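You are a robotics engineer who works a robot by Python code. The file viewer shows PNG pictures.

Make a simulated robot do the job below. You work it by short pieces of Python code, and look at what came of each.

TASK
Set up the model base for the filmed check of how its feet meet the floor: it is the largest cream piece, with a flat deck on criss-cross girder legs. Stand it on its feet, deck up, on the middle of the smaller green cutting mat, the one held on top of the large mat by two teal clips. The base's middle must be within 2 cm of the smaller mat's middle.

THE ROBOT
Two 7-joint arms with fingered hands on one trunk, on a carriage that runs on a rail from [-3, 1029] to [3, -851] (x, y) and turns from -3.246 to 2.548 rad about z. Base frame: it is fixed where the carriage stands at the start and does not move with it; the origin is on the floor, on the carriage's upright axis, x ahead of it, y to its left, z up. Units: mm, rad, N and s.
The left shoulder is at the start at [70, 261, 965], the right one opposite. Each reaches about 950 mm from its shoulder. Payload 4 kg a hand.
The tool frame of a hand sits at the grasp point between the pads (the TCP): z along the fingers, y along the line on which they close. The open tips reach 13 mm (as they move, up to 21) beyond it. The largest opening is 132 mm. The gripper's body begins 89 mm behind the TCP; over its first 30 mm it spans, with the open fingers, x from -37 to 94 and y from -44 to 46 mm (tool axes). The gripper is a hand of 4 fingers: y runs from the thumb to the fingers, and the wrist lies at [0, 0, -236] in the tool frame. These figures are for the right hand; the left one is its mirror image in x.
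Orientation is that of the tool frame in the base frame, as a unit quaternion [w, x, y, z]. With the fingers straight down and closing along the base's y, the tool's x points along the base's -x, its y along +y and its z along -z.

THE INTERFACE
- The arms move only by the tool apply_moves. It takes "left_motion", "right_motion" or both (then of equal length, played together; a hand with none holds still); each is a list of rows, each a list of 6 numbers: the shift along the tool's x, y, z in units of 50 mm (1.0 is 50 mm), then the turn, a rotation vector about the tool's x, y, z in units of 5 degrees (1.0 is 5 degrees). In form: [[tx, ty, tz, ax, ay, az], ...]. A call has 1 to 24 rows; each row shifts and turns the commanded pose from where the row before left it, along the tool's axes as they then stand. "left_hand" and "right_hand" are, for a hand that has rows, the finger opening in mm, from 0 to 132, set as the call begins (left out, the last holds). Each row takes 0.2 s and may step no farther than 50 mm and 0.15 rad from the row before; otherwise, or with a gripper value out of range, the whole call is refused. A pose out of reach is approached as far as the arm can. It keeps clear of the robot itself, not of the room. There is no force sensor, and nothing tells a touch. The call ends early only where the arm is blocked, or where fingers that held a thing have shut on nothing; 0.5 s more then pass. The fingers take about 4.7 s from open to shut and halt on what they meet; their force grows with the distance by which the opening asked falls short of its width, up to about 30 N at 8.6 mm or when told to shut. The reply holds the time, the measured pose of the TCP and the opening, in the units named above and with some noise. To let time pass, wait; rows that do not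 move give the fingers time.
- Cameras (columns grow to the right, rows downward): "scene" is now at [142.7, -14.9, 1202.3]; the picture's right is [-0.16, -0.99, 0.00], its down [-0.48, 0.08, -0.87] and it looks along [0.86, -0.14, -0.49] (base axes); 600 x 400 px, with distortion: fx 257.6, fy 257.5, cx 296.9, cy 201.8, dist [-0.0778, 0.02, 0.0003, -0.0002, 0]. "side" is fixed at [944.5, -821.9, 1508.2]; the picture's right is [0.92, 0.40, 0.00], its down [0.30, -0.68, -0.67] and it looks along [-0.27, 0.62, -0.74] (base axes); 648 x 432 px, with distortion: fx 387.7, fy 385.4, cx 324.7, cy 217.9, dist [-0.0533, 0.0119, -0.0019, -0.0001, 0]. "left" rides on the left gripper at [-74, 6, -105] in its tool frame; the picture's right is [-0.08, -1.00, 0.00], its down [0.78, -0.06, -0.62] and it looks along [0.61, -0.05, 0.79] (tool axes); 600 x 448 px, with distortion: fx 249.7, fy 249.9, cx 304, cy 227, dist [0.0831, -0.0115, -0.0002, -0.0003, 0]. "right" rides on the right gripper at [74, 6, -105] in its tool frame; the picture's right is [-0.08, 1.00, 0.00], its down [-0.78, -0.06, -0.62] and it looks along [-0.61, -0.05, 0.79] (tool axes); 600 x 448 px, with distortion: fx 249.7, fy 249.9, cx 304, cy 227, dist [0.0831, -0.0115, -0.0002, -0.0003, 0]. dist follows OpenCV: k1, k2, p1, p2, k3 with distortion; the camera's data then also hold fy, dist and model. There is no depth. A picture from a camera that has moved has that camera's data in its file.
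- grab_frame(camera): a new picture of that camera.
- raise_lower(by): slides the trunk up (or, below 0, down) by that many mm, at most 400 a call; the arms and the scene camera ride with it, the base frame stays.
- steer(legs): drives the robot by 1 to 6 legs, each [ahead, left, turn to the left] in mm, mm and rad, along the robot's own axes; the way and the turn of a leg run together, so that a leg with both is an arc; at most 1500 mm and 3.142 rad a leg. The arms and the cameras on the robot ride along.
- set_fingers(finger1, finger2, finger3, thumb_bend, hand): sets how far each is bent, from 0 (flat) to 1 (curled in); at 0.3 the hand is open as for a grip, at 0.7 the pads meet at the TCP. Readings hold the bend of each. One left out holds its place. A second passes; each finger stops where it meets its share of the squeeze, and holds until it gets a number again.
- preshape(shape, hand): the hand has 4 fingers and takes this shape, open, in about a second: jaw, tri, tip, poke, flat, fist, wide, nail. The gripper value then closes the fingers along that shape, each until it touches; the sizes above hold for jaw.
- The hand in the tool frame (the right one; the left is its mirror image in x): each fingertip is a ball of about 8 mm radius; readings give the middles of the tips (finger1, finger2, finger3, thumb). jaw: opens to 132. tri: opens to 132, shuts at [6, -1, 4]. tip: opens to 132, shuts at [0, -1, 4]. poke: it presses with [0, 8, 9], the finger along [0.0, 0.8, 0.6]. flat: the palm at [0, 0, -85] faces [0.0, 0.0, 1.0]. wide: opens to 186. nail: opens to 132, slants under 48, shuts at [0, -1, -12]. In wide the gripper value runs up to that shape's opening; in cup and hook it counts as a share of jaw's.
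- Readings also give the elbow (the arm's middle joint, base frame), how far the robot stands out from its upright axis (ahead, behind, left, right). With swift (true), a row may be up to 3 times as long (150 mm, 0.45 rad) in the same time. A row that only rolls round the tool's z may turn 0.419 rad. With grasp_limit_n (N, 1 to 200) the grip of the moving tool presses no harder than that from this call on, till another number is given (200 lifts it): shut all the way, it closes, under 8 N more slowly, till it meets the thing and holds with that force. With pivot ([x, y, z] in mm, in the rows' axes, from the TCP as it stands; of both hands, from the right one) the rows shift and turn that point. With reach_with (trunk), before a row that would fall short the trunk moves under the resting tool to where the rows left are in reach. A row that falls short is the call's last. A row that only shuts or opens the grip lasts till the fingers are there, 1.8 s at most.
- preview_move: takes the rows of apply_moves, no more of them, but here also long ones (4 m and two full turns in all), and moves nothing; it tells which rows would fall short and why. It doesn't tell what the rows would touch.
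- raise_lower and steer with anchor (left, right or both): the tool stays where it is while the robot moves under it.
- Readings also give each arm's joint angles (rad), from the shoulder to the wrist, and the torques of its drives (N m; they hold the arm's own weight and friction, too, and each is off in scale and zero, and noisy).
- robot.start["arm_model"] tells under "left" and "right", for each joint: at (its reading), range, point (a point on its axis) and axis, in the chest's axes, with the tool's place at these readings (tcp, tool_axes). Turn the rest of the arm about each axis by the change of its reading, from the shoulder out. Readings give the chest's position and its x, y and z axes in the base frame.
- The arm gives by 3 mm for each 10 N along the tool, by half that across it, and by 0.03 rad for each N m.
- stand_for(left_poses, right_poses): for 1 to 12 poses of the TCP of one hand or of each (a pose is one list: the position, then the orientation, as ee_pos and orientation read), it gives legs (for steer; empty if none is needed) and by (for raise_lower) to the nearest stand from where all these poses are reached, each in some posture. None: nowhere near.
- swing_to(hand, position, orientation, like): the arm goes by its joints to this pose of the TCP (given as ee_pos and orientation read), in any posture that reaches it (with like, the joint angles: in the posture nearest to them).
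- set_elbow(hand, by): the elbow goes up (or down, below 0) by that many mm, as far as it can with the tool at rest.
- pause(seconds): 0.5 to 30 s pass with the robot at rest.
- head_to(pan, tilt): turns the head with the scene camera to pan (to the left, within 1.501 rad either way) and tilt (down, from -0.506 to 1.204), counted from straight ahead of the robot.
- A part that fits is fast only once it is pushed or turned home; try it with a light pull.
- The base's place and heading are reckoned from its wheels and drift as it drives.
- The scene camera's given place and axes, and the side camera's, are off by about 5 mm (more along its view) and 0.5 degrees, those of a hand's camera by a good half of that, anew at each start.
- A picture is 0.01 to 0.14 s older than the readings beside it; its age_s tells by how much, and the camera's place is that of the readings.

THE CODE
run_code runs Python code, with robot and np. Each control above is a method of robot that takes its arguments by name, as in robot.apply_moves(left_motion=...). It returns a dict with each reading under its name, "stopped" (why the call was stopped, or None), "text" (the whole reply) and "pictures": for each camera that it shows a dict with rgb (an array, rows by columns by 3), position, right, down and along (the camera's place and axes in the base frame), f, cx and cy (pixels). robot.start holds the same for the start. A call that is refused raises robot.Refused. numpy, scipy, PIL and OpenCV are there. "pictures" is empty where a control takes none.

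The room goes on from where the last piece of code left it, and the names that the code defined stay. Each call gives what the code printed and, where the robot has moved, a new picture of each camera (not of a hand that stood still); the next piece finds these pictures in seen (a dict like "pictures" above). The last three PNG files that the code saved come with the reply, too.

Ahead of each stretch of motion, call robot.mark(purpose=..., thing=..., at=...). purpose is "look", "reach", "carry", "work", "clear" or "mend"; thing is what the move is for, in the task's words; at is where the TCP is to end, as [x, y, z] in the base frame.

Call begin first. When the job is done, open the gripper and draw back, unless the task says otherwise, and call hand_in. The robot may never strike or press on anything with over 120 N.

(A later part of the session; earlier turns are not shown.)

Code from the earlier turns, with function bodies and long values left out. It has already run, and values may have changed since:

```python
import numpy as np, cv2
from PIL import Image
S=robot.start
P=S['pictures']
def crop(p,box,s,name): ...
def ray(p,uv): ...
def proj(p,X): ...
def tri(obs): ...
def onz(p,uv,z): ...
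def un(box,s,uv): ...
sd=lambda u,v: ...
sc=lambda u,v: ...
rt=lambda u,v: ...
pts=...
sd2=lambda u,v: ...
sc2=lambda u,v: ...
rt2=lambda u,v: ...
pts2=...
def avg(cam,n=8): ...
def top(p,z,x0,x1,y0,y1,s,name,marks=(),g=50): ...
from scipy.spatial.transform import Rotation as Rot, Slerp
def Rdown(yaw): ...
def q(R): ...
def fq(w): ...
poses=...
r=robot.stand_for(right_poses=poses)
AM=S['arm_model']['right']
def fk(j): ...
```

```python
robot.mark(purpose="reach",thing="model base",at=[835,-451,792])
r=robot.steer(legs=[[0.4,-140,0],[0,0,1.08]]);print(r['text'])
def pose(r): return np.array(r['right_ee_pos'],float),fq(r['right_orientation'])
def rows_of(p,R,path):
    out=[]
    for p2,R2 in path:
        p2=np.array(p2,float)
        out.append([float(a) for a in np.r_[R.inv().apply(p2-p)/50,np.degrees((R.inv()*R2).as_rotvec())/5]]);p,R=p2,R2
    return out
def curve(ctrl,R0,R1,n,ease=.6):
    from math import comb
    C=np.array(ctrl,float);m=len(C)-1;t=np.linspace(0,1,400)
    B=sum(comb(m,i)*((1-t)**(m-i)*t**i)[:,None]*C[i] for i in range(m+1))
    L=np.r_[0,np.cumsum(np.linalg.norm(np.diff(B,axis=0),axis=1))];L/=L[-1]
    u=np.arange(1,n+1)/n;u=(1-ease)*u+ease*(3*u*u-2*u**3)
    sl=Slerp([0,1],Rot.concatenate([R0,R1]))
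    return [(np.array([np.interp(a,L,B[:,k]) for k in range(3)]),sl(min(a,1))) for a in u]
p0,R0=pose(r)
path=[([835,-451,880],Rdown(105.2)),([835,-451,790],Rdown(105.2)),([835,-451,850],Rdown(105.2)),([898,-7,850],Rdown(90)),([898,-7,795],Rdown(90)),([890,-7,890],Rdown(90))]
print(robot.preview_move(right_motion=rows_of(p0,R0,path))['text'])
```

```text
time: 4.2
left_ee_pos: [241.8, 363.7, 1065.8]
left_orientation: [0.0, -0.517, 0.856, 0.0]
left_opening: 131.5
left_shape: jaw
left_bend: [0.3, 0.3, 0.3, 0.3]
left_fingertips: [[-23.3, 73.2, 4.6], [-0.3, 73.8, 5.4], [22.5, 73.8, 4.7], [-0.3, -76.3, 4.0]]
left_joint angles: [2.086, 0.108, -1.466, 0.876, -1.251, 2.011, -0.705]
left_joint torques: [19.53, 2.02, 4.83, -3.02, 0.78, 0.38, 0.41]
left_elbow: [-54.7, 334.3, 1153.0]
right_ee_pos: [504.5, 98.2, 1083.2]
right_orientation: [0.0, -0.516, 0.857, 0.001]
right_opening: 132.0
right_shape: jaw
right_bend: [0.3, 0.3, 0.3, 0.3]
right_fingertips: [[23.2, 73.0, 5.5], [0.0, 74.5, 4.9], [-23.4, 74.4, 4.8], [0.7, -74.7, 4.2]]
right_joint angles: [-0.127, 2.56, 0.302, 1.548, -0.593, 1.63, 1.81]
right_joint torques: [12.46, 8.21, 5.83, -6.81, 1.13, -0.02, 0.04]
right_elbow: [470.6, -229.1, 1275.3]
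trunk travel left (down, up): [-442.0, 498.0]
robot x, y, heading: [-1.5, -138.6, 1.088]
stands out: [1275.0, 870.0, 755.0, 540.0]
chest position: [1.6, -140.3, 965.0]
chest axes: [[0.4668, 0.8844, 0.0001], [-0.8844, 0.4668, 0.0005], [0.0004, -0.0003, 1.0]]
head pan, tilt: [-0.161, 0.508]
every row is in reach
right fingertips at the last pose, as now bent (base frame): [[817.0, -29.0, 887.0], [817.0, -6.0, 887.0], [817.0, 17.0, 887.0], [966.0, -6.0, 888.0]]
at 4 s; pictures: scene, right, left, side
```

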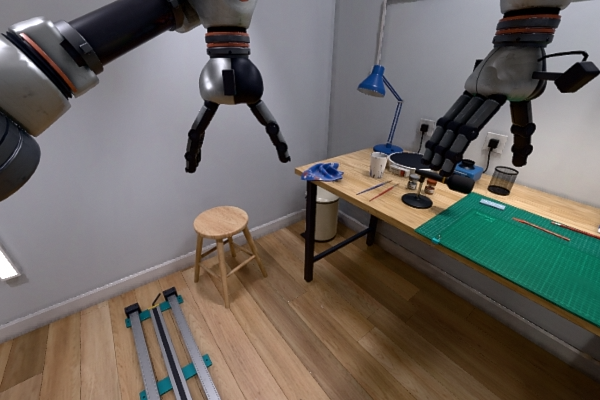

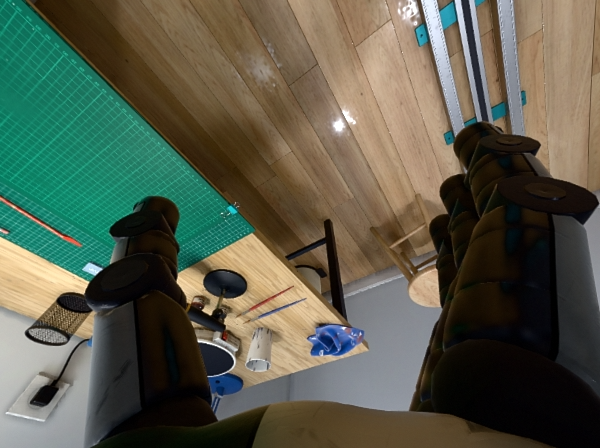

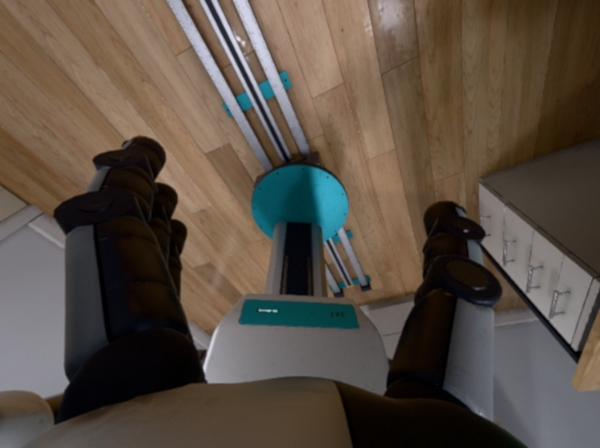

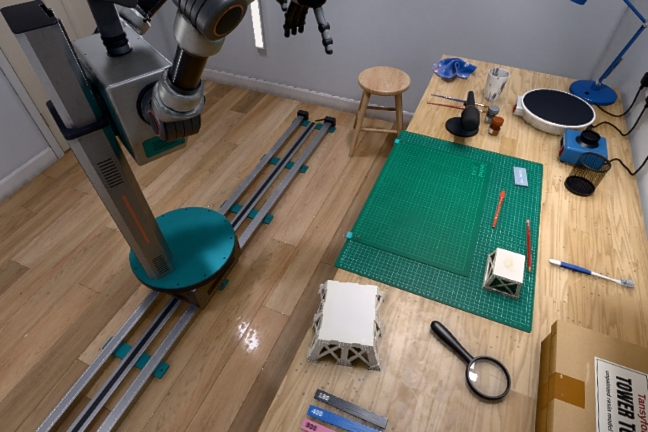

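```python
V1=dict(seen)
Rg=Rdown(105.2)
path=curve([p0,[720,-250,1040],[835,-451,980],[835,-451,865]],R0,Rg,22,.6)
rw=rows_of(p0,R0,path);print(max(np.linalg.norm(a[:3]) for a in rw))
pv=robot.preview_move(right_motion=rw)['text'];print(pv)
if pv.startswith('every row'):
    robot.mark(purpose="reach",thing="model base",at=[835,-451,792])
    r=robot.apply_moves(right_motion=rw,right_hand=132);print(r['text'])
```

```text
0.838892593934823
every row is in reach
right fingertips at the last pose, as now bent (base frame): [[771.0, -491.0, 862.0], [765.0, -469.0, 862.0], [758.0, -447.0, 862.0], [908.0, -430.0, 863.0]]
time: 9.1
left_ee_pos: [239.7, 364.3, 1066.7]
left_orientation: [0.0, -0.517, 0.856, 0.0]
left_opening: 131.5
left_shape: jaw
left_bend: [0.3, 0.3, 0.3, 0.3]
left_fingertips: [[-23.3, 73.2, 4.6], [-0.3, 73.8, 5.4], [22.5, 73.8, 4.7], [-0.3, -76.3, 4.0]]
left_joint angles: [2.087, 0.108, -1.466, 0.873, -1.251, 2.012, -0.707]
left_joint torques: [19.79, 2.26, 5.39, -2.5, 0.79, 0.19, 0.39]
left_elbow: [-54.7, 334.3, 1153.0]
right_ee_pos: [835.7, -449.4, 865.7]
right_orientation: [-0.001, 0.795, -0.606, -0.001]
right_opening: 132.0
right_shape: jaw
right_bend: [0.3, 0.3, 0.3, 0.3]
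right_fingertips: [[23.2, 73.0, 5.5], [0.0, 74.5, 4.9], [-23.4, 74.4, 4.8], [0.7, -74.7, 4.2]]
right_joint angles: [0.915, 2.1, -1.18, 0.876, -1.206, 1.625, -0.33]
right_joint torques: [-3.08, 15.16, 7.84, -3.23, 0.98, 0.05, 0.08]
right_elbow: [502.7, -466.0, 1071.7]
right joints allow a turn about the tool's z of: [3.491, -2.618]
trunk travel left (down, up): [-442.0, 498.0]
robot x, y, heading: [-1.4, -138.6, 1.088]
stands out: [1275.0, 871.0, 755.0, 954.0]
chest position: [0.8, -141.1, 964.1]
chest axes: [[0.4664, 0.8846, 0.0], [-0.8846, 0.4664, -0.0001], [-0.0001, 0.0001, 1.0]]
head pan, tilt: [-0.159, 0.508]
at 9 s; pictures: scene, right, side
```

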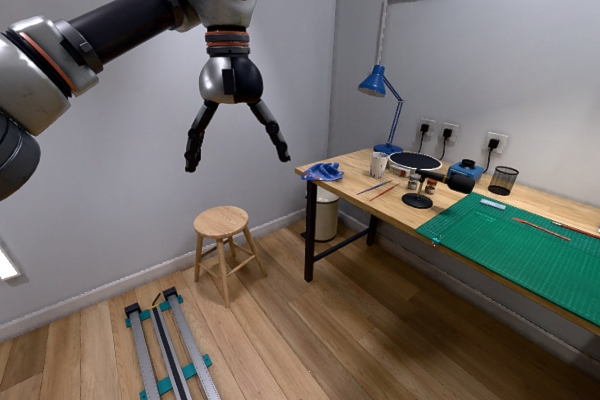

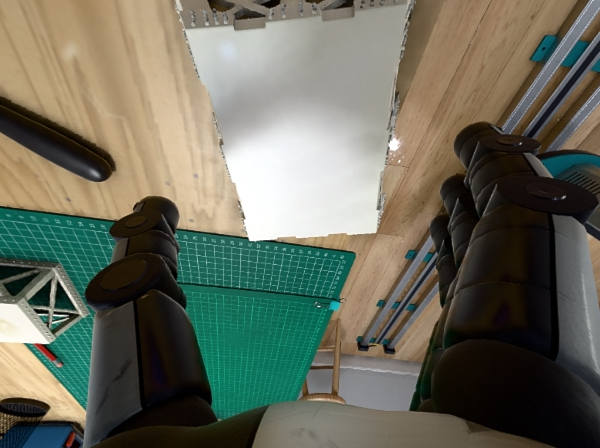

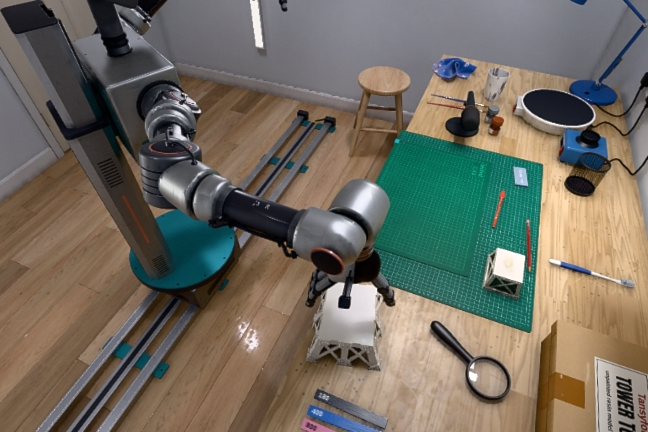

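```python
V2=dict(seen);h=V2['right']
print({k:v for k,v in h.items() if k!='rgb'})
crop(h,(160,0,430,260),4,'a.png')
top(h,809,730,950,-600,-320,4,'b.png',marks=[(835,-451),(766.2,-399.8),(867.3,-372.6),(902.9,-502.6),(802.9,-530.3)])
top(h,755,700,1250,-350,330,2,'c.png',marks=[(748,-322),(748,-222),(898,-7)])
```

```text
{'position': array([ 849.2, -523.3,  970.7]), 'right': array([-9.821e-01, -1.882e-01,  2.000e-04]), 'down': array([-0.1479,  0.772 ,  0.6181]), 'along': array([-0.1165,  0.607 , -0.7861]), 'f': 249.7, 'cx': 304.0, 'cy': 227.0, 'fy': 249.9, 'dist': array([ 0.0831, -0.0115, -0.0002, -0.0003,  0.    ]), 'model': 'radial', 'age_s': 0.029}
at 9 s; pictures: a.png, b.png, c.png
```

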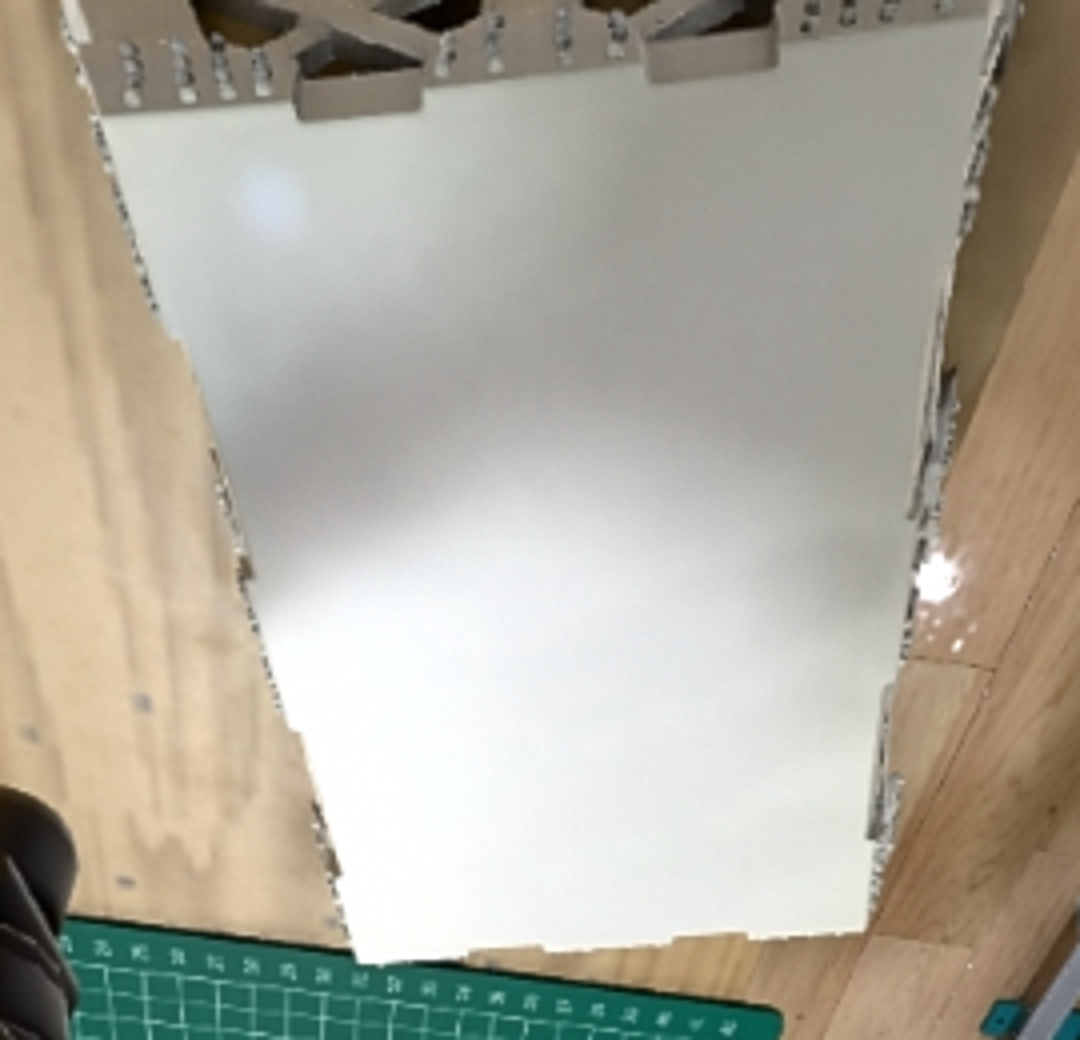

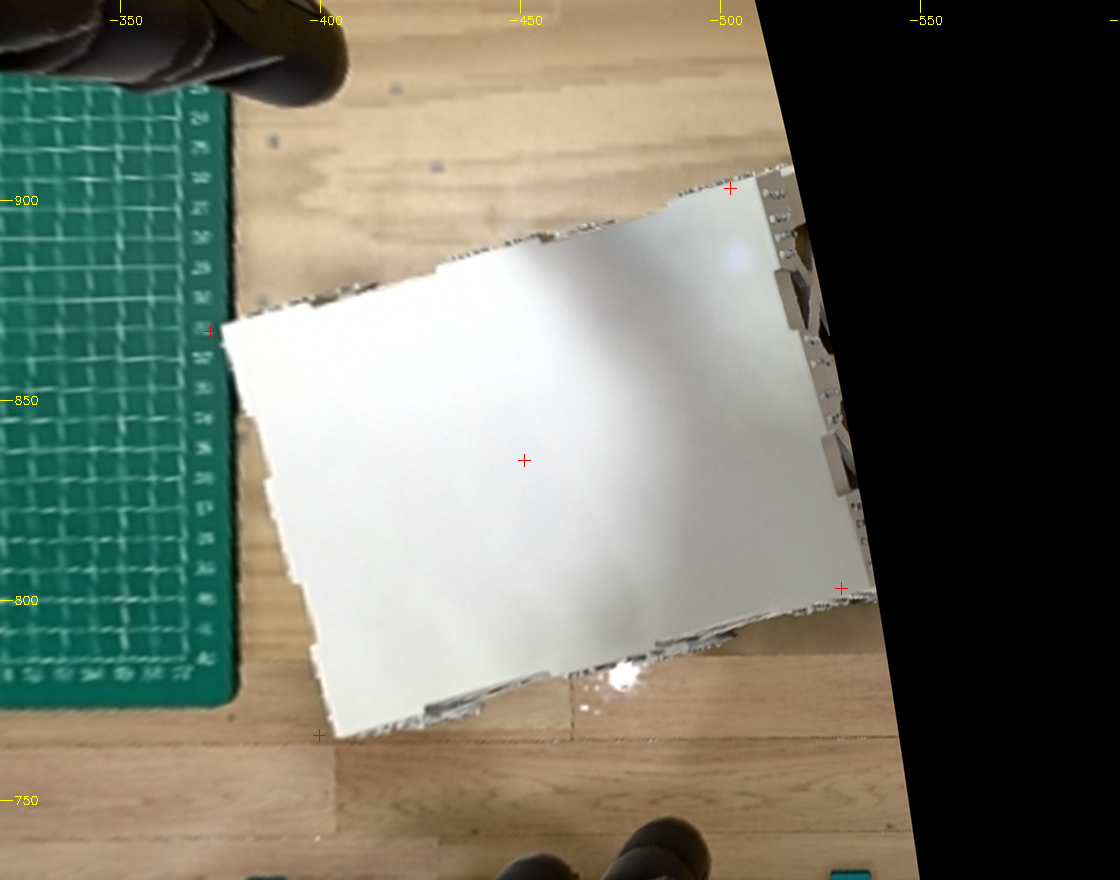

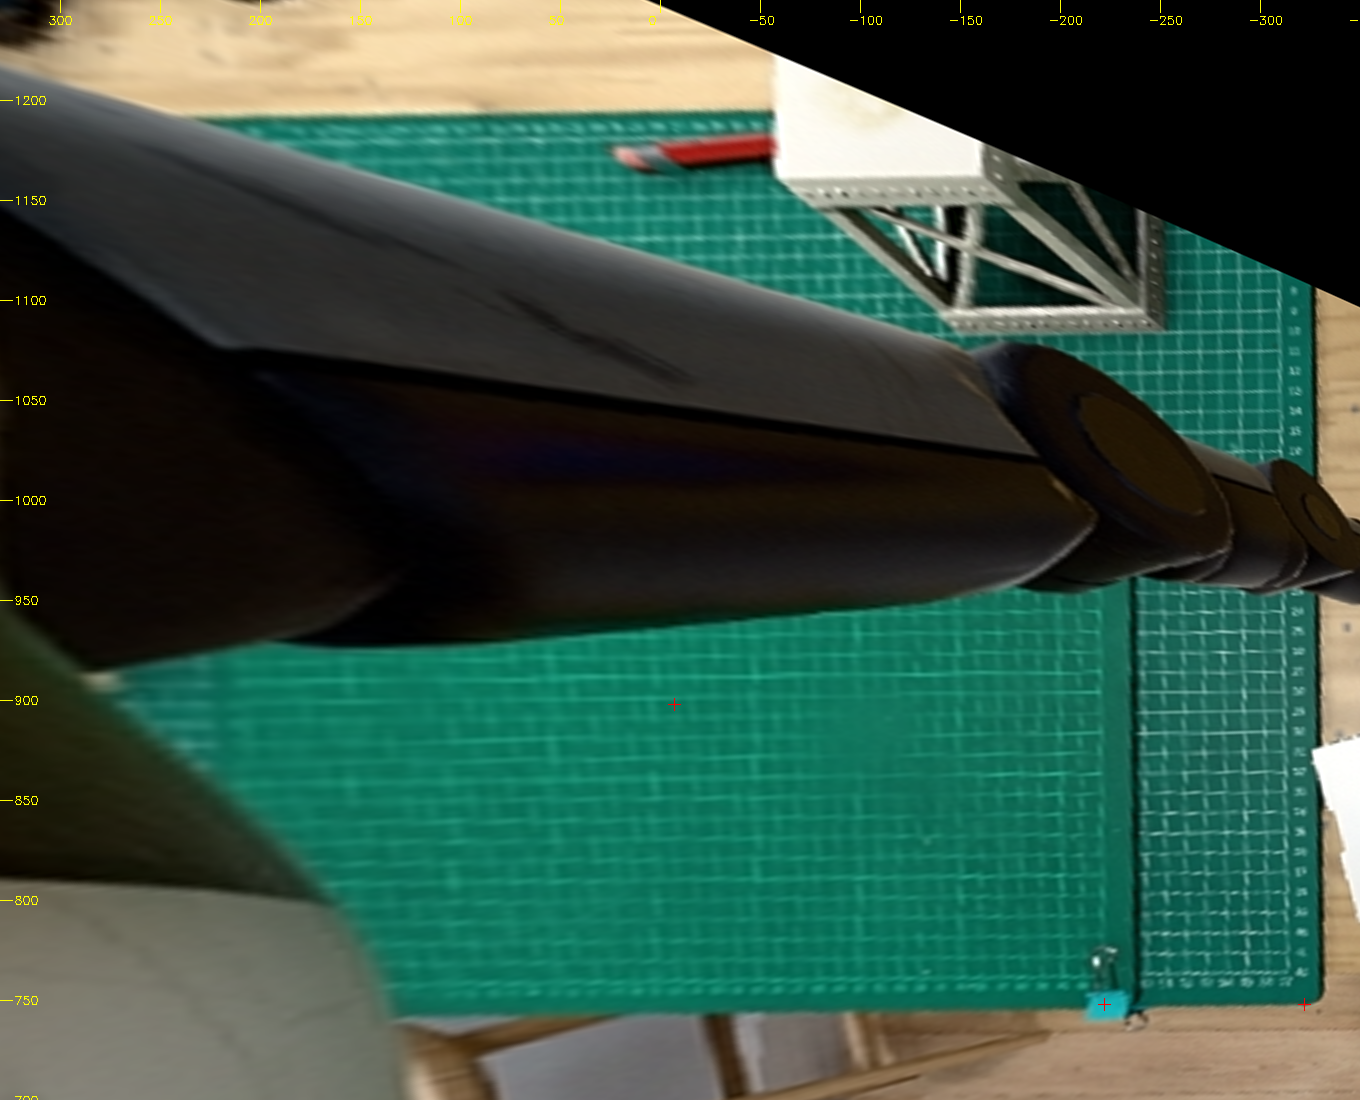

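```python
from scipy.optimize import least_squares
hh=lambda u,v:(h,un((160,0),4,(u,v)))
def ht(u,v): return (h,tuple(proj(h,[1250-v/2,330-u/2,755])[0]))
obs={k:list(v) for k,v in {**pts,**pts2}.items() if k in('NL','FL','FR','NR','bigNR','bigFR','bigNL','bigFL','clipR','clipL','midNL','smFR')}
obs['NL'].append(hh(865,930));obs['FL'].append(hh(357,964));obs['FR'].append(hh(103,117));obs['NR'].append(hh(988,17))
obs['bigNR'].append(ht(1322,1003));obs['clipR'].append(ht(1107,1004));obs['midNL'].append(ht(775,178))
names=list(obs);X0=np.array([tri(obs[k])[0] for k in names])
def pert(p,d,w=None):
    p=dict(p);A=np.array([p['right'],p['down'],p['along']]).T
    pos=p['position']+A@d[:3];A=A@Rot.from_rotvec(d[3:]).as_matrix()
    if w is not None:
        M=Rot.from_euler('z',w[2]).as_matrix();c=np.array([0,-140,0]);pos=M@(pos-c)+c+[w[0],w[1],0];A=M@A
    p['position']=pos;p['right'],p['down'],p['along']=A.T;return p
sig=np.r_[[4,4,7],[.006]*3,[4,4,7],[.006]*3,[2,2,4],[.004]*3,[1,3,.004]]
def cams(x):
    d=x[:21]*sig
    return {id(P['side']):pert(P['side'],d[:6]),id(P['scene']):pert(P['scene'],d[6:12]),id(P['right']):pert(P['right'],d[12:18]),id(h):pert(h,d[12:18],d[18:21])}
def res(x):
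    C=cams(x);X=dict(zip(names,x[21:].reshape(-1,3)));o=[x[:21]]
    for k in names:
        for p,uv in obs[k]: o.append((proj(C[id(p)],X[k])[0]-uv)/.5)
    o.append([(X[a][2]-X[b][2])/.3 for a,b in(('NL','FL'),('NL','FR'),('NL','NR'),('bigNR','bigFR'),('bigNR','bigNL'),('bigNR','bigFL'),('clipR','clipL'))])
    return np.concatenate(o)
so=least_squares(res,np.r_[np.zeros(21),X0.ravel()],loss='soft_l1')
print(so.cost,(so.x[:21]*sig).round(3))
X=dict(zip(names,so.x[21:].reshape(-1,3)))
for k in names:print(k,X[k].round(1))
dc=np.mean([X[k] for k in('NL','FL','FR','NR')],0);w=(so.x[:21]*sig)[18:];D=so.x[:21]*sig
def to_odo(Y):
    c=np.array([0,-140,0]);return Rot.from_euler('z',-w[2]).apply(Y-c-[w[0],w[1],0])+c
print('deck',dc,to_odo(dc),np.linalg.norm(X['NL']-X['FL']),np.linalg.norm(X['NL']-X['NR']))
e=X['FL']+X['FR']-X['NL']-X['NR'];print(np.degrees(np.arctan2(e[1],e[0])-w[2]))
ex=X['bigFR']+X['bigFL']-X['bigNR']-X['bigNL'];ex/=np.linalg.norm(ex)
cm=(X['clipR']+X['clipL'])/2;mc=cm+ex*(((X['bigNR']+X['smFR'])/2-cm)@ex);print('mat',mc,to_odo(mc),ex)
im=cv2.resize(h['rgb'],None,fx=2,fy=2,interpolation=cv2.INTER_CUBIC);p1,R1=pose(r)
for t in r['right_fingertips']:
    T=p1+R1.apply(t)
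    for cam,col in((h,(255,0,0)),(pert(h,D[12:18]),(255,255,0))):
        u=proj(cam,T)[0]*2+.5;cv2.circle(im,(int(u[0]),int(u[1])),int(2*250*8/((T-h['position'])@h['along'])),col,1)
Image.fromarray(im).save('a.png')
```

```text
13.521499869088418 [ 8.940e-01  7.700e-02  7.980e-01 -2.000e-03  0.000e+00  1.000e-03
 -1.514e+00 -2.430e-01 -8.564e+00  1.000e-03 -5.000e-03 -8.000e-03
 -1.381e+00  6.980e-01  4.991e+00 -0.000e+00 -3.000e-03  4.000e-03
 -3.400e-02  1.677e+00 -0.000e+00]
NL [ 768.6 -401.3  809.4]
FL [ 869.7 -373.3  809.4]
FR [ 904.8 -503.9  809.4]
NR [ 804.7 -531.5  809.4]
bigNR [ 750.1 -324.3  751.4]
bigFR [1200.1 -320.   751.4]
bigNL [746.3 275.9 751.4]
bigFL [1195.7  281.   751.4]
smFR [1051.9 -229.9  752.1]
clipR [ 751.4 -222.8  755.1]
clipL [749.9 206.4 755.1]
midNL [1094.7 -156.3  799.2]
deck [ 836.93748173 -452.52569324  809.37980752] [ 837.03117627 -454.04460128  809.37980752] 104.86584792005394 135.08905584705337
15.438142470166712
mat [898.16421688  -6.65947977 755.07673747] [898.17361227  -8.1668199  755.07673747] [ 9.99944688e-01  1.05176664e-02 -2.32376100e-05]
at 9 s; pictures: a.png
```

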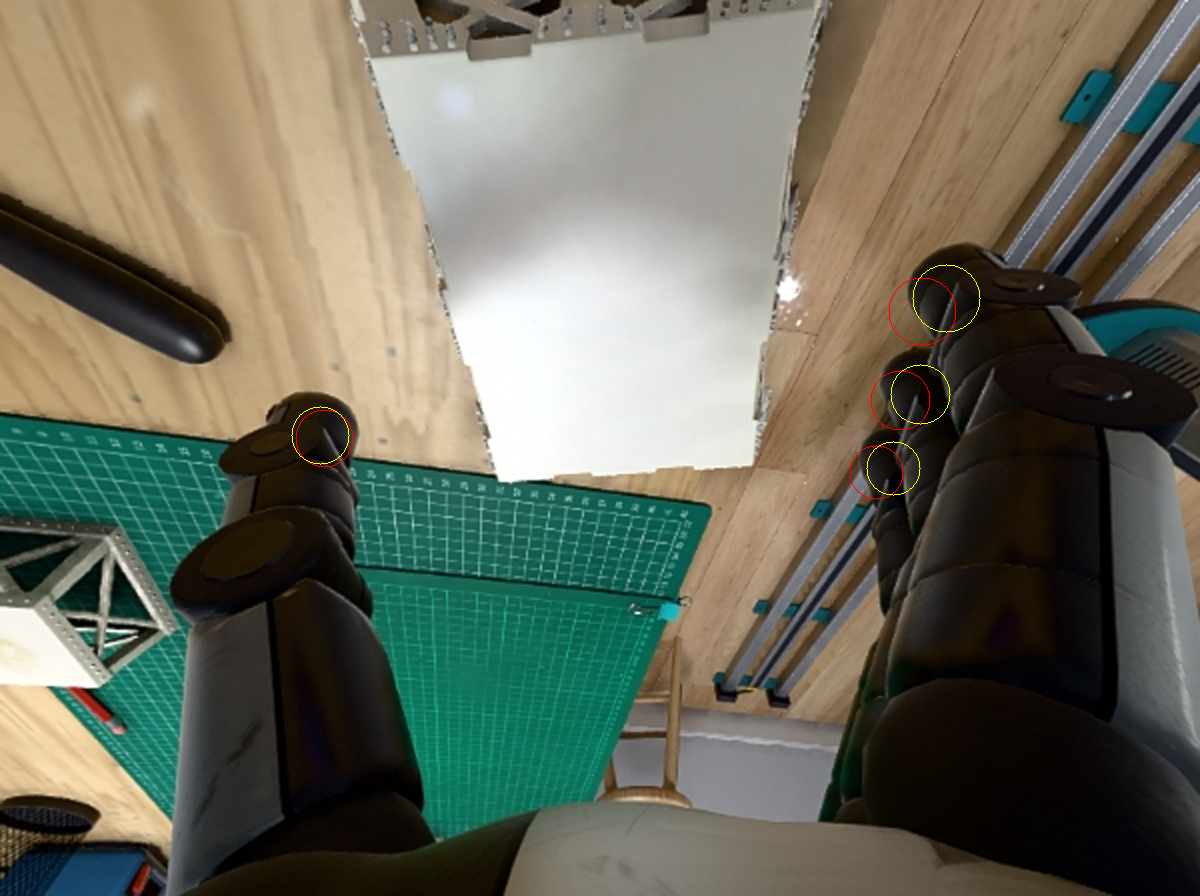

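```python
G=np.array([836.5,-454.5,796]);Rg=Rdown(105.3)
p1=np.array([835.5,-449.8,865.5])
robot.mark(purpose="reach",thing="model base",at=G.tolist())
path=curve([p1,[G[0],G[1],845],[G[0],G[1],825],G],R1,Rg,6,.8)
r=robot.apply_moves(right_motion=rows_of(p1,R1,path));print(r['stopped'],r['right_ee_pos'],r['right_orientation'],r['right_opening'],r['right_joint torques'])
V3=r['pictures']
if r['stopped'] is None and np.linalg.norm(np.array(r['right_ee_pos'])-G)<4:
    r=robot.apply_moves(right_motion=[[0]*6],right_hand=0,grasp_limit_n=12);print(r['text'])
```

```text
None [837.9, -453.9, 798.0] [-0.001, 0.795, -0.606, -0.001] 132.0 [-2.39, 13.56, 7.79, -3.02, 1.05, 0.0, 0.0]
time: 12.4
left_ee_pos: [239.7, 364.1, 1066.8]
left_orientation: [0.0, -0.517, 0.856, 0.0]
left_opening: 131.5
left_shape: jaw
left_bend: [0.3, 0.3, 0.3, 0.3]
left_fingertips: [[-23.3, 73.2, 4.6], [-0.3, 73.8, 5.4], [22.5, 73.8, 4.7], [-0.3, -76.3, 4.0]]
left_joint angles: [2.087, 0.108, -1.466, 0.873, -1.251, 2.012, -0.707]
left_joint torques: [19.24, 2.52, 5.35, -2.29, 0.76, 0.17, 0.4]
left_elbow: [-54.7, 334.3, 1153.0]
right_ee_pos: [837.7, -454.0, 798.3]
right_orientation: [-0.001, 0.795, -0.606, -0.001]
right_opening: 111.4
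right_shape: jaw
right_bend: [0.37, 0.36, 0.37, 0.36]
right_fingertips: [[22.6, 61.6, 5.0], [0.4, 63.3, 5.5], [-24.0, 61.8, 4.4], [0.2, -66.6, 3.7]]
right_joint angles: [1.035, 2.077, -1.386, 0.93, -1.194, 1.494, -0.318]
right_joint torques: [-2.39, 13.38, 7.78, -3.12, 1.0, -0.1, 0.07]
right_elbow: [506.0, -469.8, 1047.0]
right joints allow a turn about the tool's z of: [4.363, -2.618]
trunk travel left (down, up): [-442.0, 498.0]
robot x, y, heading: [-1.4, -138.6, 1.088]
stands out: [1275.0, 871.0, 755.0, 958.0]
chest position: [0.7, -141.2, 964.1]
chest axes: [[0.4664, 0.8846, 0.0001], [-0.8846, 0.4664, -0.0001], [-0.0001, 0.0, 1.0]]
head pan, tilt: [-0.159, 0.508]
at 12 s; pictures: scene, right, side
```

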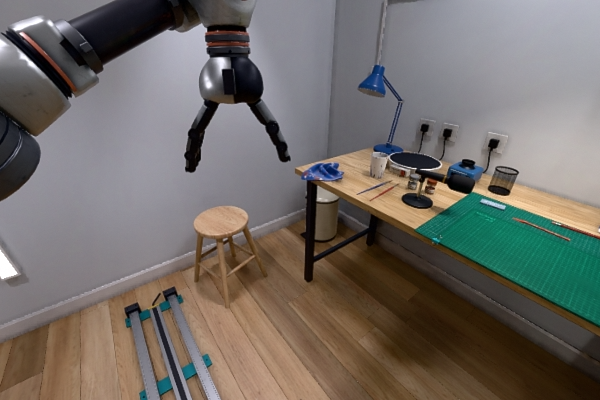

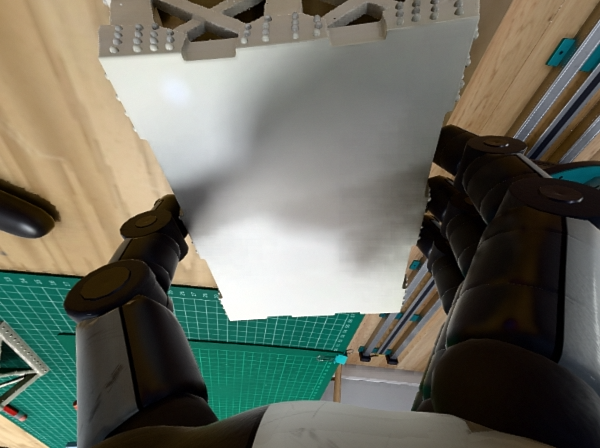

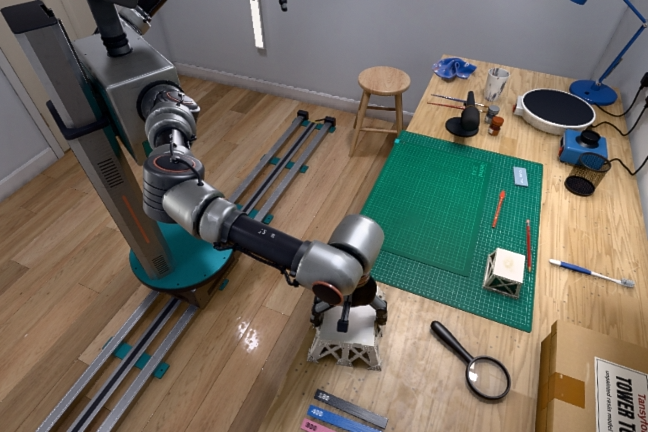

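```python
V4=dict(seen);pG,RG=pose(r)
robot.mark(purpose="carry",thing="model base",at=[899,-8,803])
path=[(pG+d,RG) for d in ([0,0,3],[0,0,9],[1,0,17],[3,2,25],[6,5,31])]
r=robot.apply_moves(right_motion=rows_of(pG,RG,path))
def show(r): print(r['stopped'],r['right_ee_pos'],r['right_orientation'],r['right_opening'],r['right_fingertips'],r['right_joint torques'],r['right_joint angles'])
show(r)
```

```text
None [843.1, -450.6, 827.4] [-0.001, 0.795, -0.607, -0.001] 110.0 [[22.6, 61.6, 5.0], [0.4, 63.3, 5.5], [-24.0, 61.8, 4.4], [0.2, -66.6, 3.7]] [-2.4, 15.15, 8.42, -3.87, 1.17, 0.07, 0.03] [0.96, 2.07, -1.278, 0.883, -1.192, 1.555, -0.328]
at 14 s; pictures: scene, right, side
```

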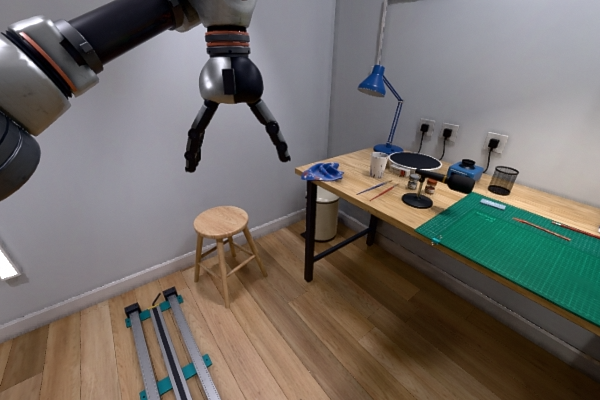

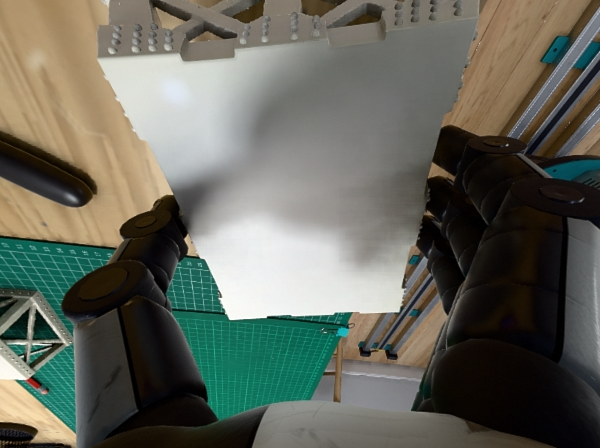

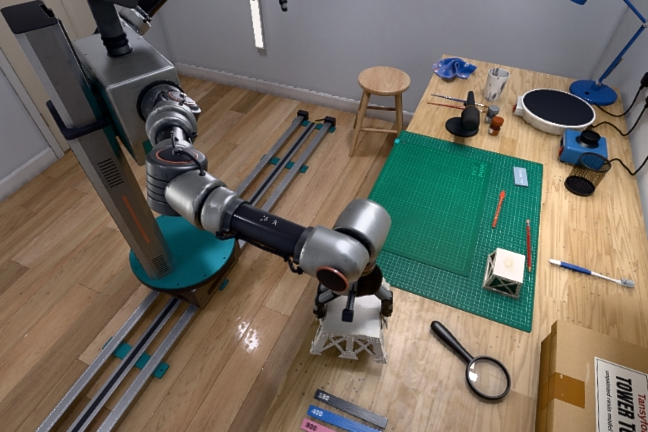

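```python
p2,R2=pose(r);Rp=Rdown(90.5)
H=np.array([899.5,-8,820])
path=curve([p2,[855,-400,865],[899,-60,875],H],R2,Rp,20,.85)
rw=rows_of(p2,R2,path);print(max(np.linalg.norm(a[:3]) for a in rw))
pv=robot.preview_move(right_motion=rw)['text'];print(pv)
if pv.startswith('every row'):
    robot.mark(purpose="carry",thing="model base",at=[899,-8,803])
    r=robot.apply_moves(right_motion=rw);show(r)
    V5=r['pictures']
    top(pert(V5['right'],D[12:18]),754.5,700,1250,-350,330,2,'a.png',marks=[(898,-8),(748,217),(1048,217)])
    crop(V5['side'],(325,120,555,340),5,'b.png')
```

```text
0.6492011392583631
every row is in reach
right fingertips at the last pose, as now bent (base frame): [[838.0, -31.0, 813.0], [837.0, -8.0, 813.0], [838.0, 15.0, 813.0], [967.0, -7.0, 814.0]]
None [900.7, -6.8, 817.3] [0.002, 0.711, -0.704, 0.002] 110.0 [[22.6, 61.6, 5.0], [0.4, 63.3, 5.5], [-24.0, 61.8, 4.4], [0.2, -66.6, 3.7]] [17.56, 14.29, 6.0, -6.43, 1.19, 0.13, 0.03] [-0.892, 2.117, 0.3, 0.665, -0.848, 1.468, 0.457]
Traceback (most recent call last):
  File "code11", line 11, in <module>
    top(pert(V5['right'],D[12:18]),754.5,700,1250,-350,330,2,'a.png',marks=[(898,-8),(748,217),(1048,217)])
             ~~^^^^^^^^^
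KeyError: 'right'
at 18 s; pictures: scene, right, side
```

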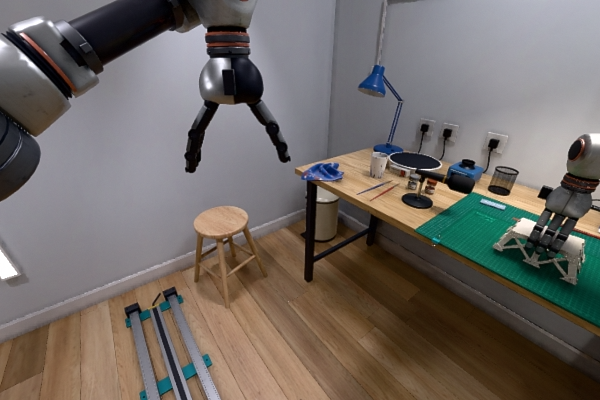

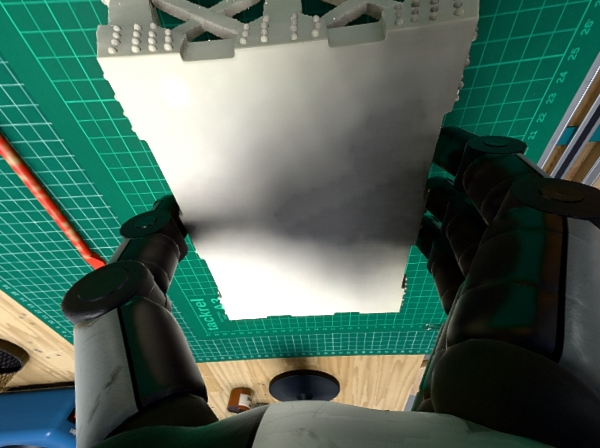

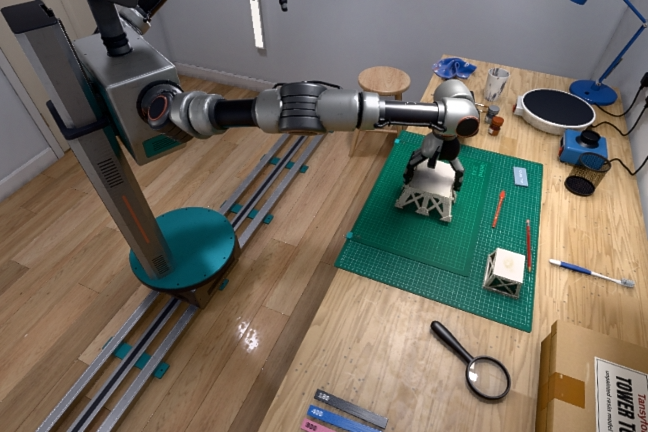

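```python
V5=dict(seen);p3,R3=pose(r)
SD=pert(V5['side'],D[:6])
top(pert(V5['right'],D[12:18]),754.5,700,1250,-350,330,2,'a.png',marks=[(898,-8),(748,217),(1048,217),(748,-8),(1048,-8)])
top(SD,754.5,700,1250,-350,330,2,'b.png',marks=[(898,-6.7),(746,216.7),(1046,220),(750.4,-233.3),(1050.4,-230)])
zd=809.4+p3[2]-pG[2]-.4
cs=[p3+R3.apply(RG.inv().apply(to_odo(X[k])-pG))+[0,1.5,0] for k in('NL','FL','FR','NR')];print(np.mean(cs,0))
top(SD,zd,780,1020,-160,120,4,'c.png',marks=cs)
```

```text
[900.0455443   -5.07853818 828.37854194]
at 18 s; pictures: a.png, b.png, c.png
```

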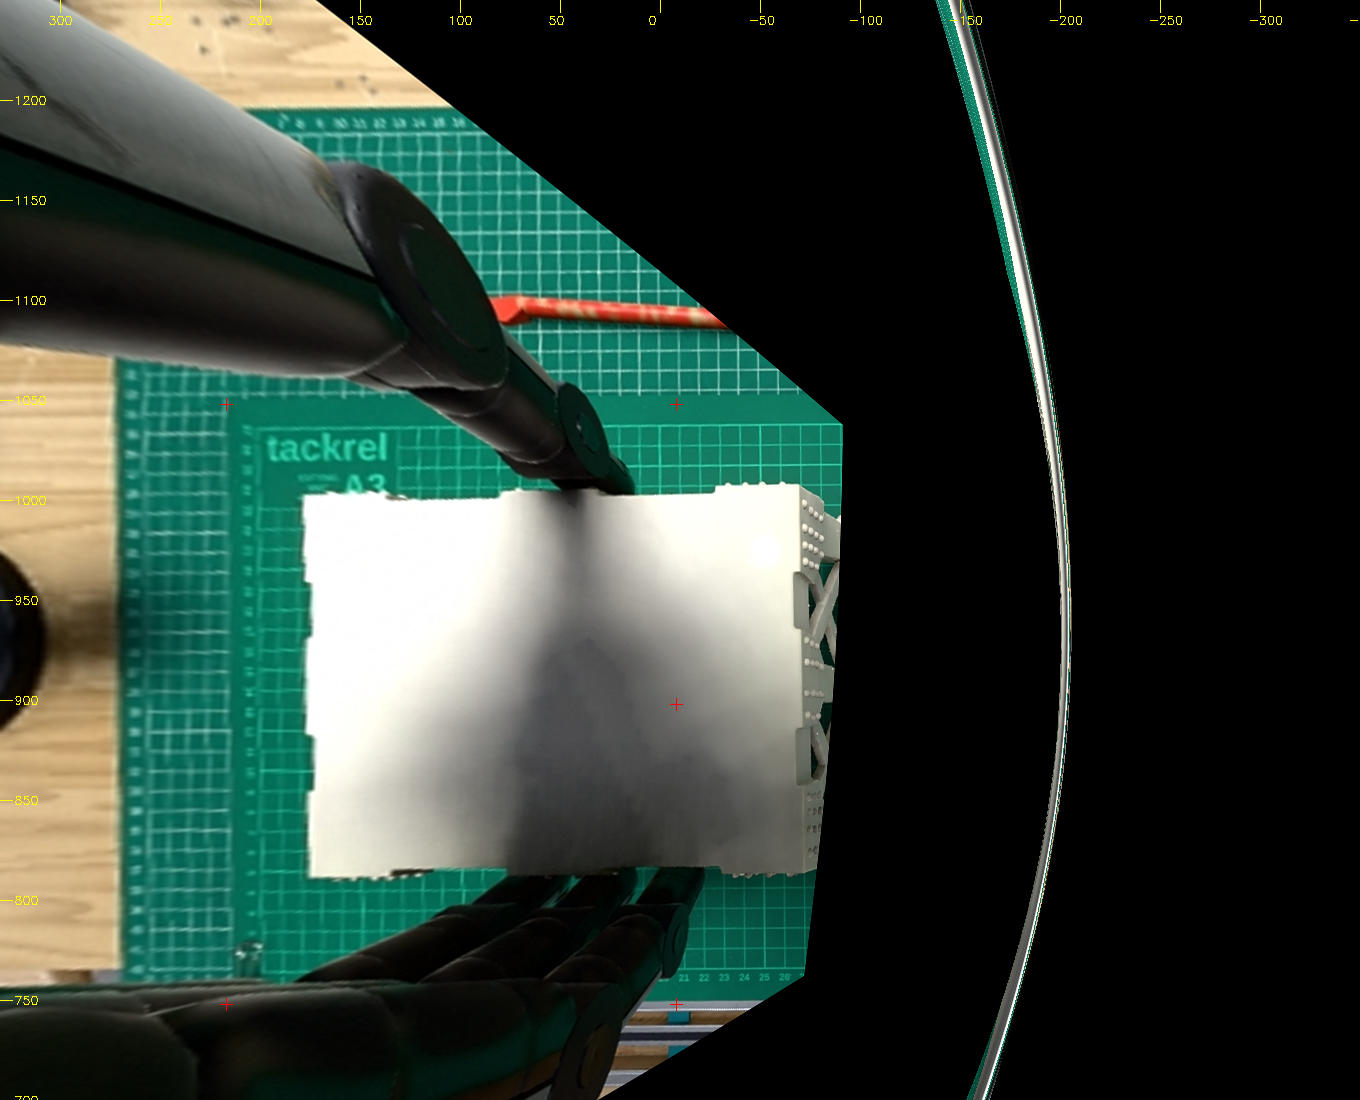

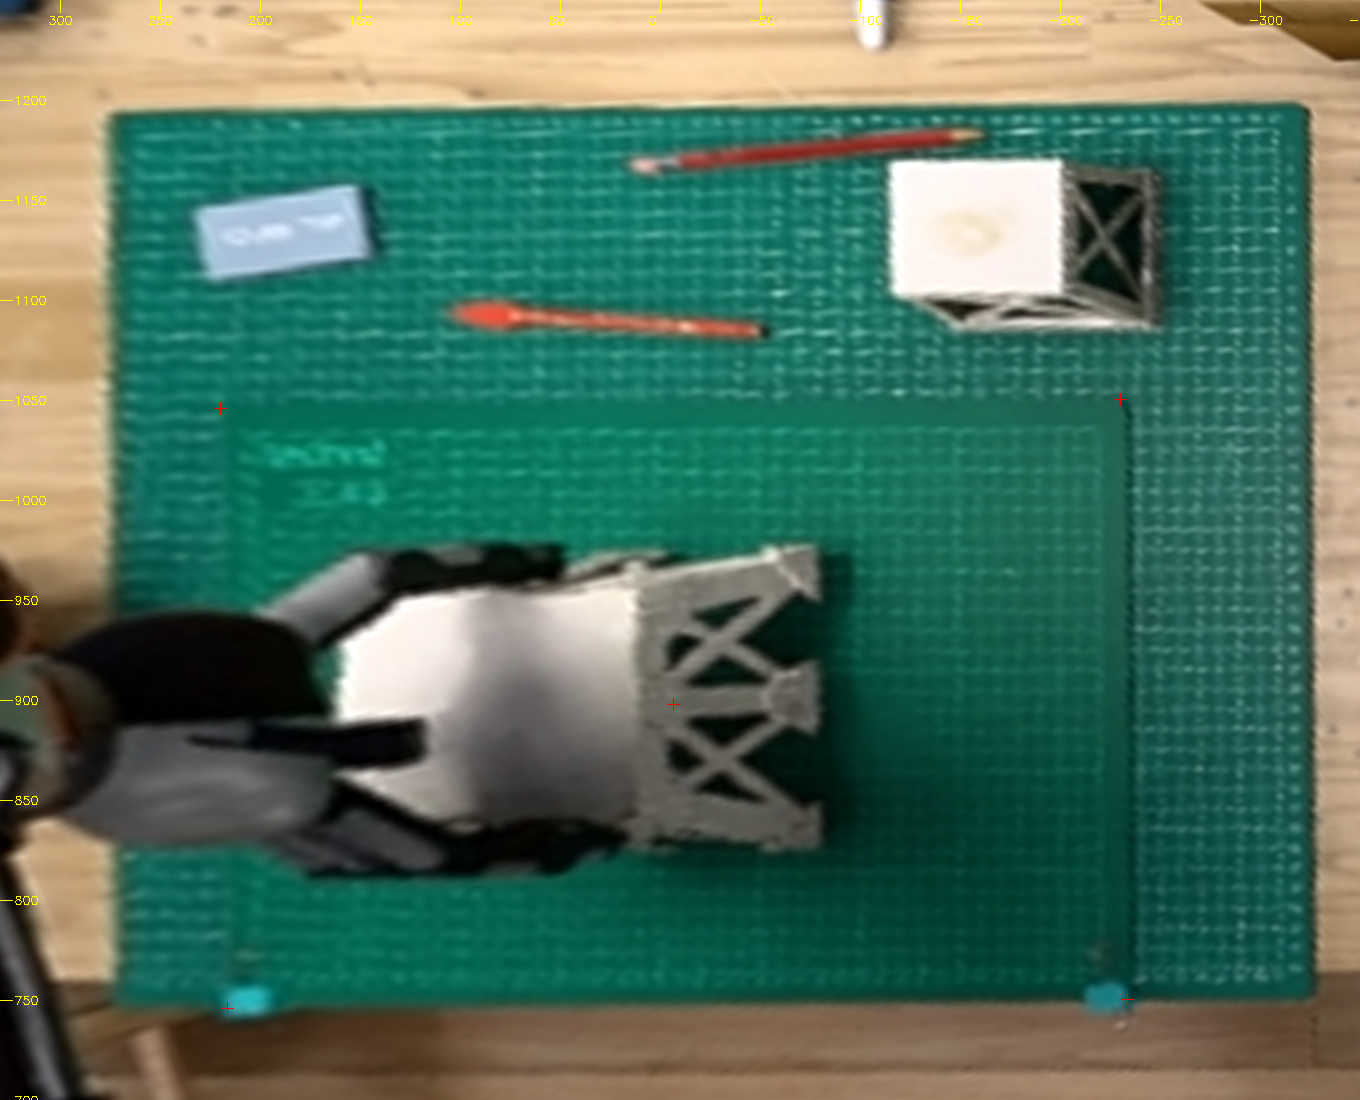

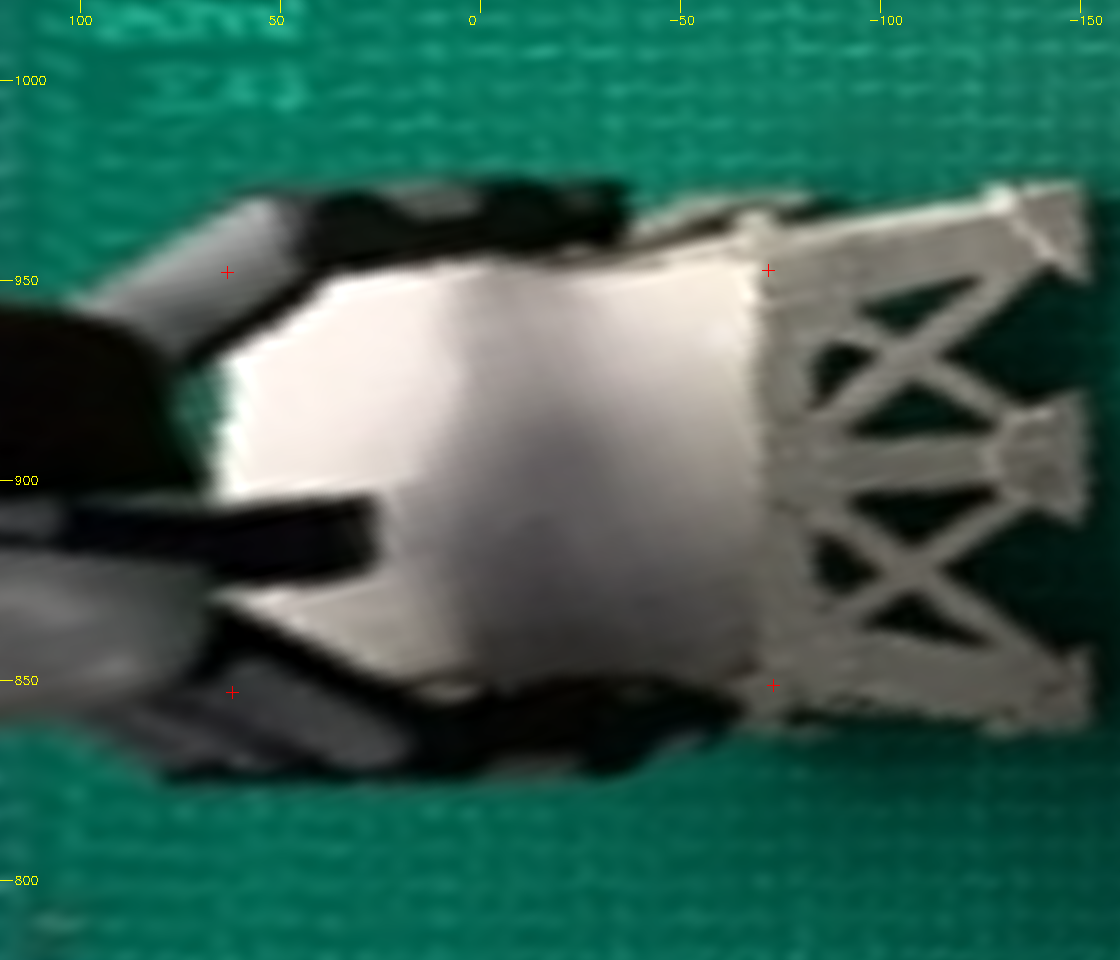

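```python
T=np.array([899.5,-10.5,802.3])
robot.mark(purpose="carry",thing="model base",at=T.tolist())
path=curve([p3,[T[0],T[1],812],T],R3,Rdown(90.4),5,1.0)
r=robot.apply_moves(right_motion=rows_of(p3,R3,path));show(r)
```

```text
None [899.0, -9.3, 803.5] [0.002, 0.711, -0.704, 0.002] 110.2 [[22.6, 61.6, 5.0], [0.4, 63.3, 5.5], [-24.0, 61.8, 4.4], [0.2, -66.6, 3.7]] [16.94, 14.49, 6.15, -6.19, 1.19, 0.14, 0.02] [-0.89, 2.098, 0.293, 0.702, -0.857, 1.435, 0.468]
at 20 s; pictures: scene, right, side
```

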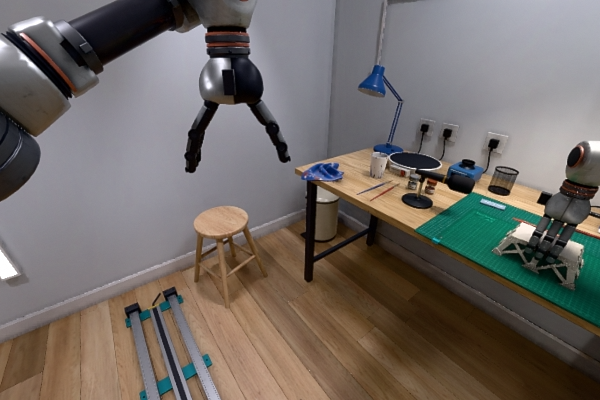

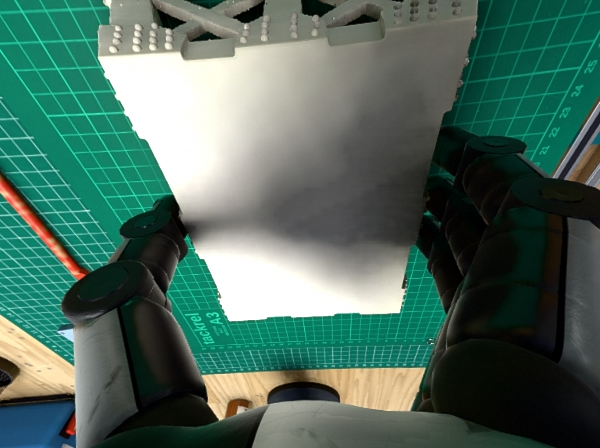

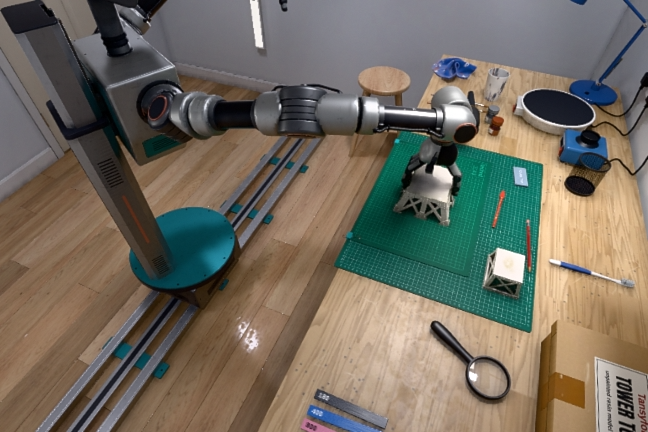

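```python
V6=dict(seen)
def g(p): return cv2.cvtColor(p['rgb'],cv2.COLOR_RGB2GRAY)
pt=np.float32([[115,42],[155,40],[186,55],[332,42],[415,12],[458,10]]).reshape(-1,1,2)
for nm,V in(('hover',V5),('down',V6)):
    n,_,_=cv2.calcOpticalFlowPyrLK(g(V4['right']),g(V['right']),pt,None,winSize=(15,15),maxLevel=1);print(nm,(n-pt)[:,0].round(1).tolist())
crop(V6['side'],(380,150,480,240),9,'a.png');crop(V6['scene'],(480,200,600,300),8,'b.png')
```

```text
hover [[2.0999999046325684, -14.399999618530273], [-1.2000000476837158, -0.4000000059604645], [-1.2999999523162842, -0.30000001192092896], [16.0, 10.199999809265137], [-9.399999618530273, 36.5], [-0.6000000238418579, 1.399999976158142]]
down [[3.299999952316284, -14.699999809265137], [-0.30000001192092896, -1.2000000476837158], [-0.699999988079071, -1.600000023841858], [22.899999618530273, 7.300000190734863], [-1.600000023841858, 0.20000000298023224], [-1.899999976158142, 0.30000001192092896]]
at 20 s; pictures: a.png, b.png
```

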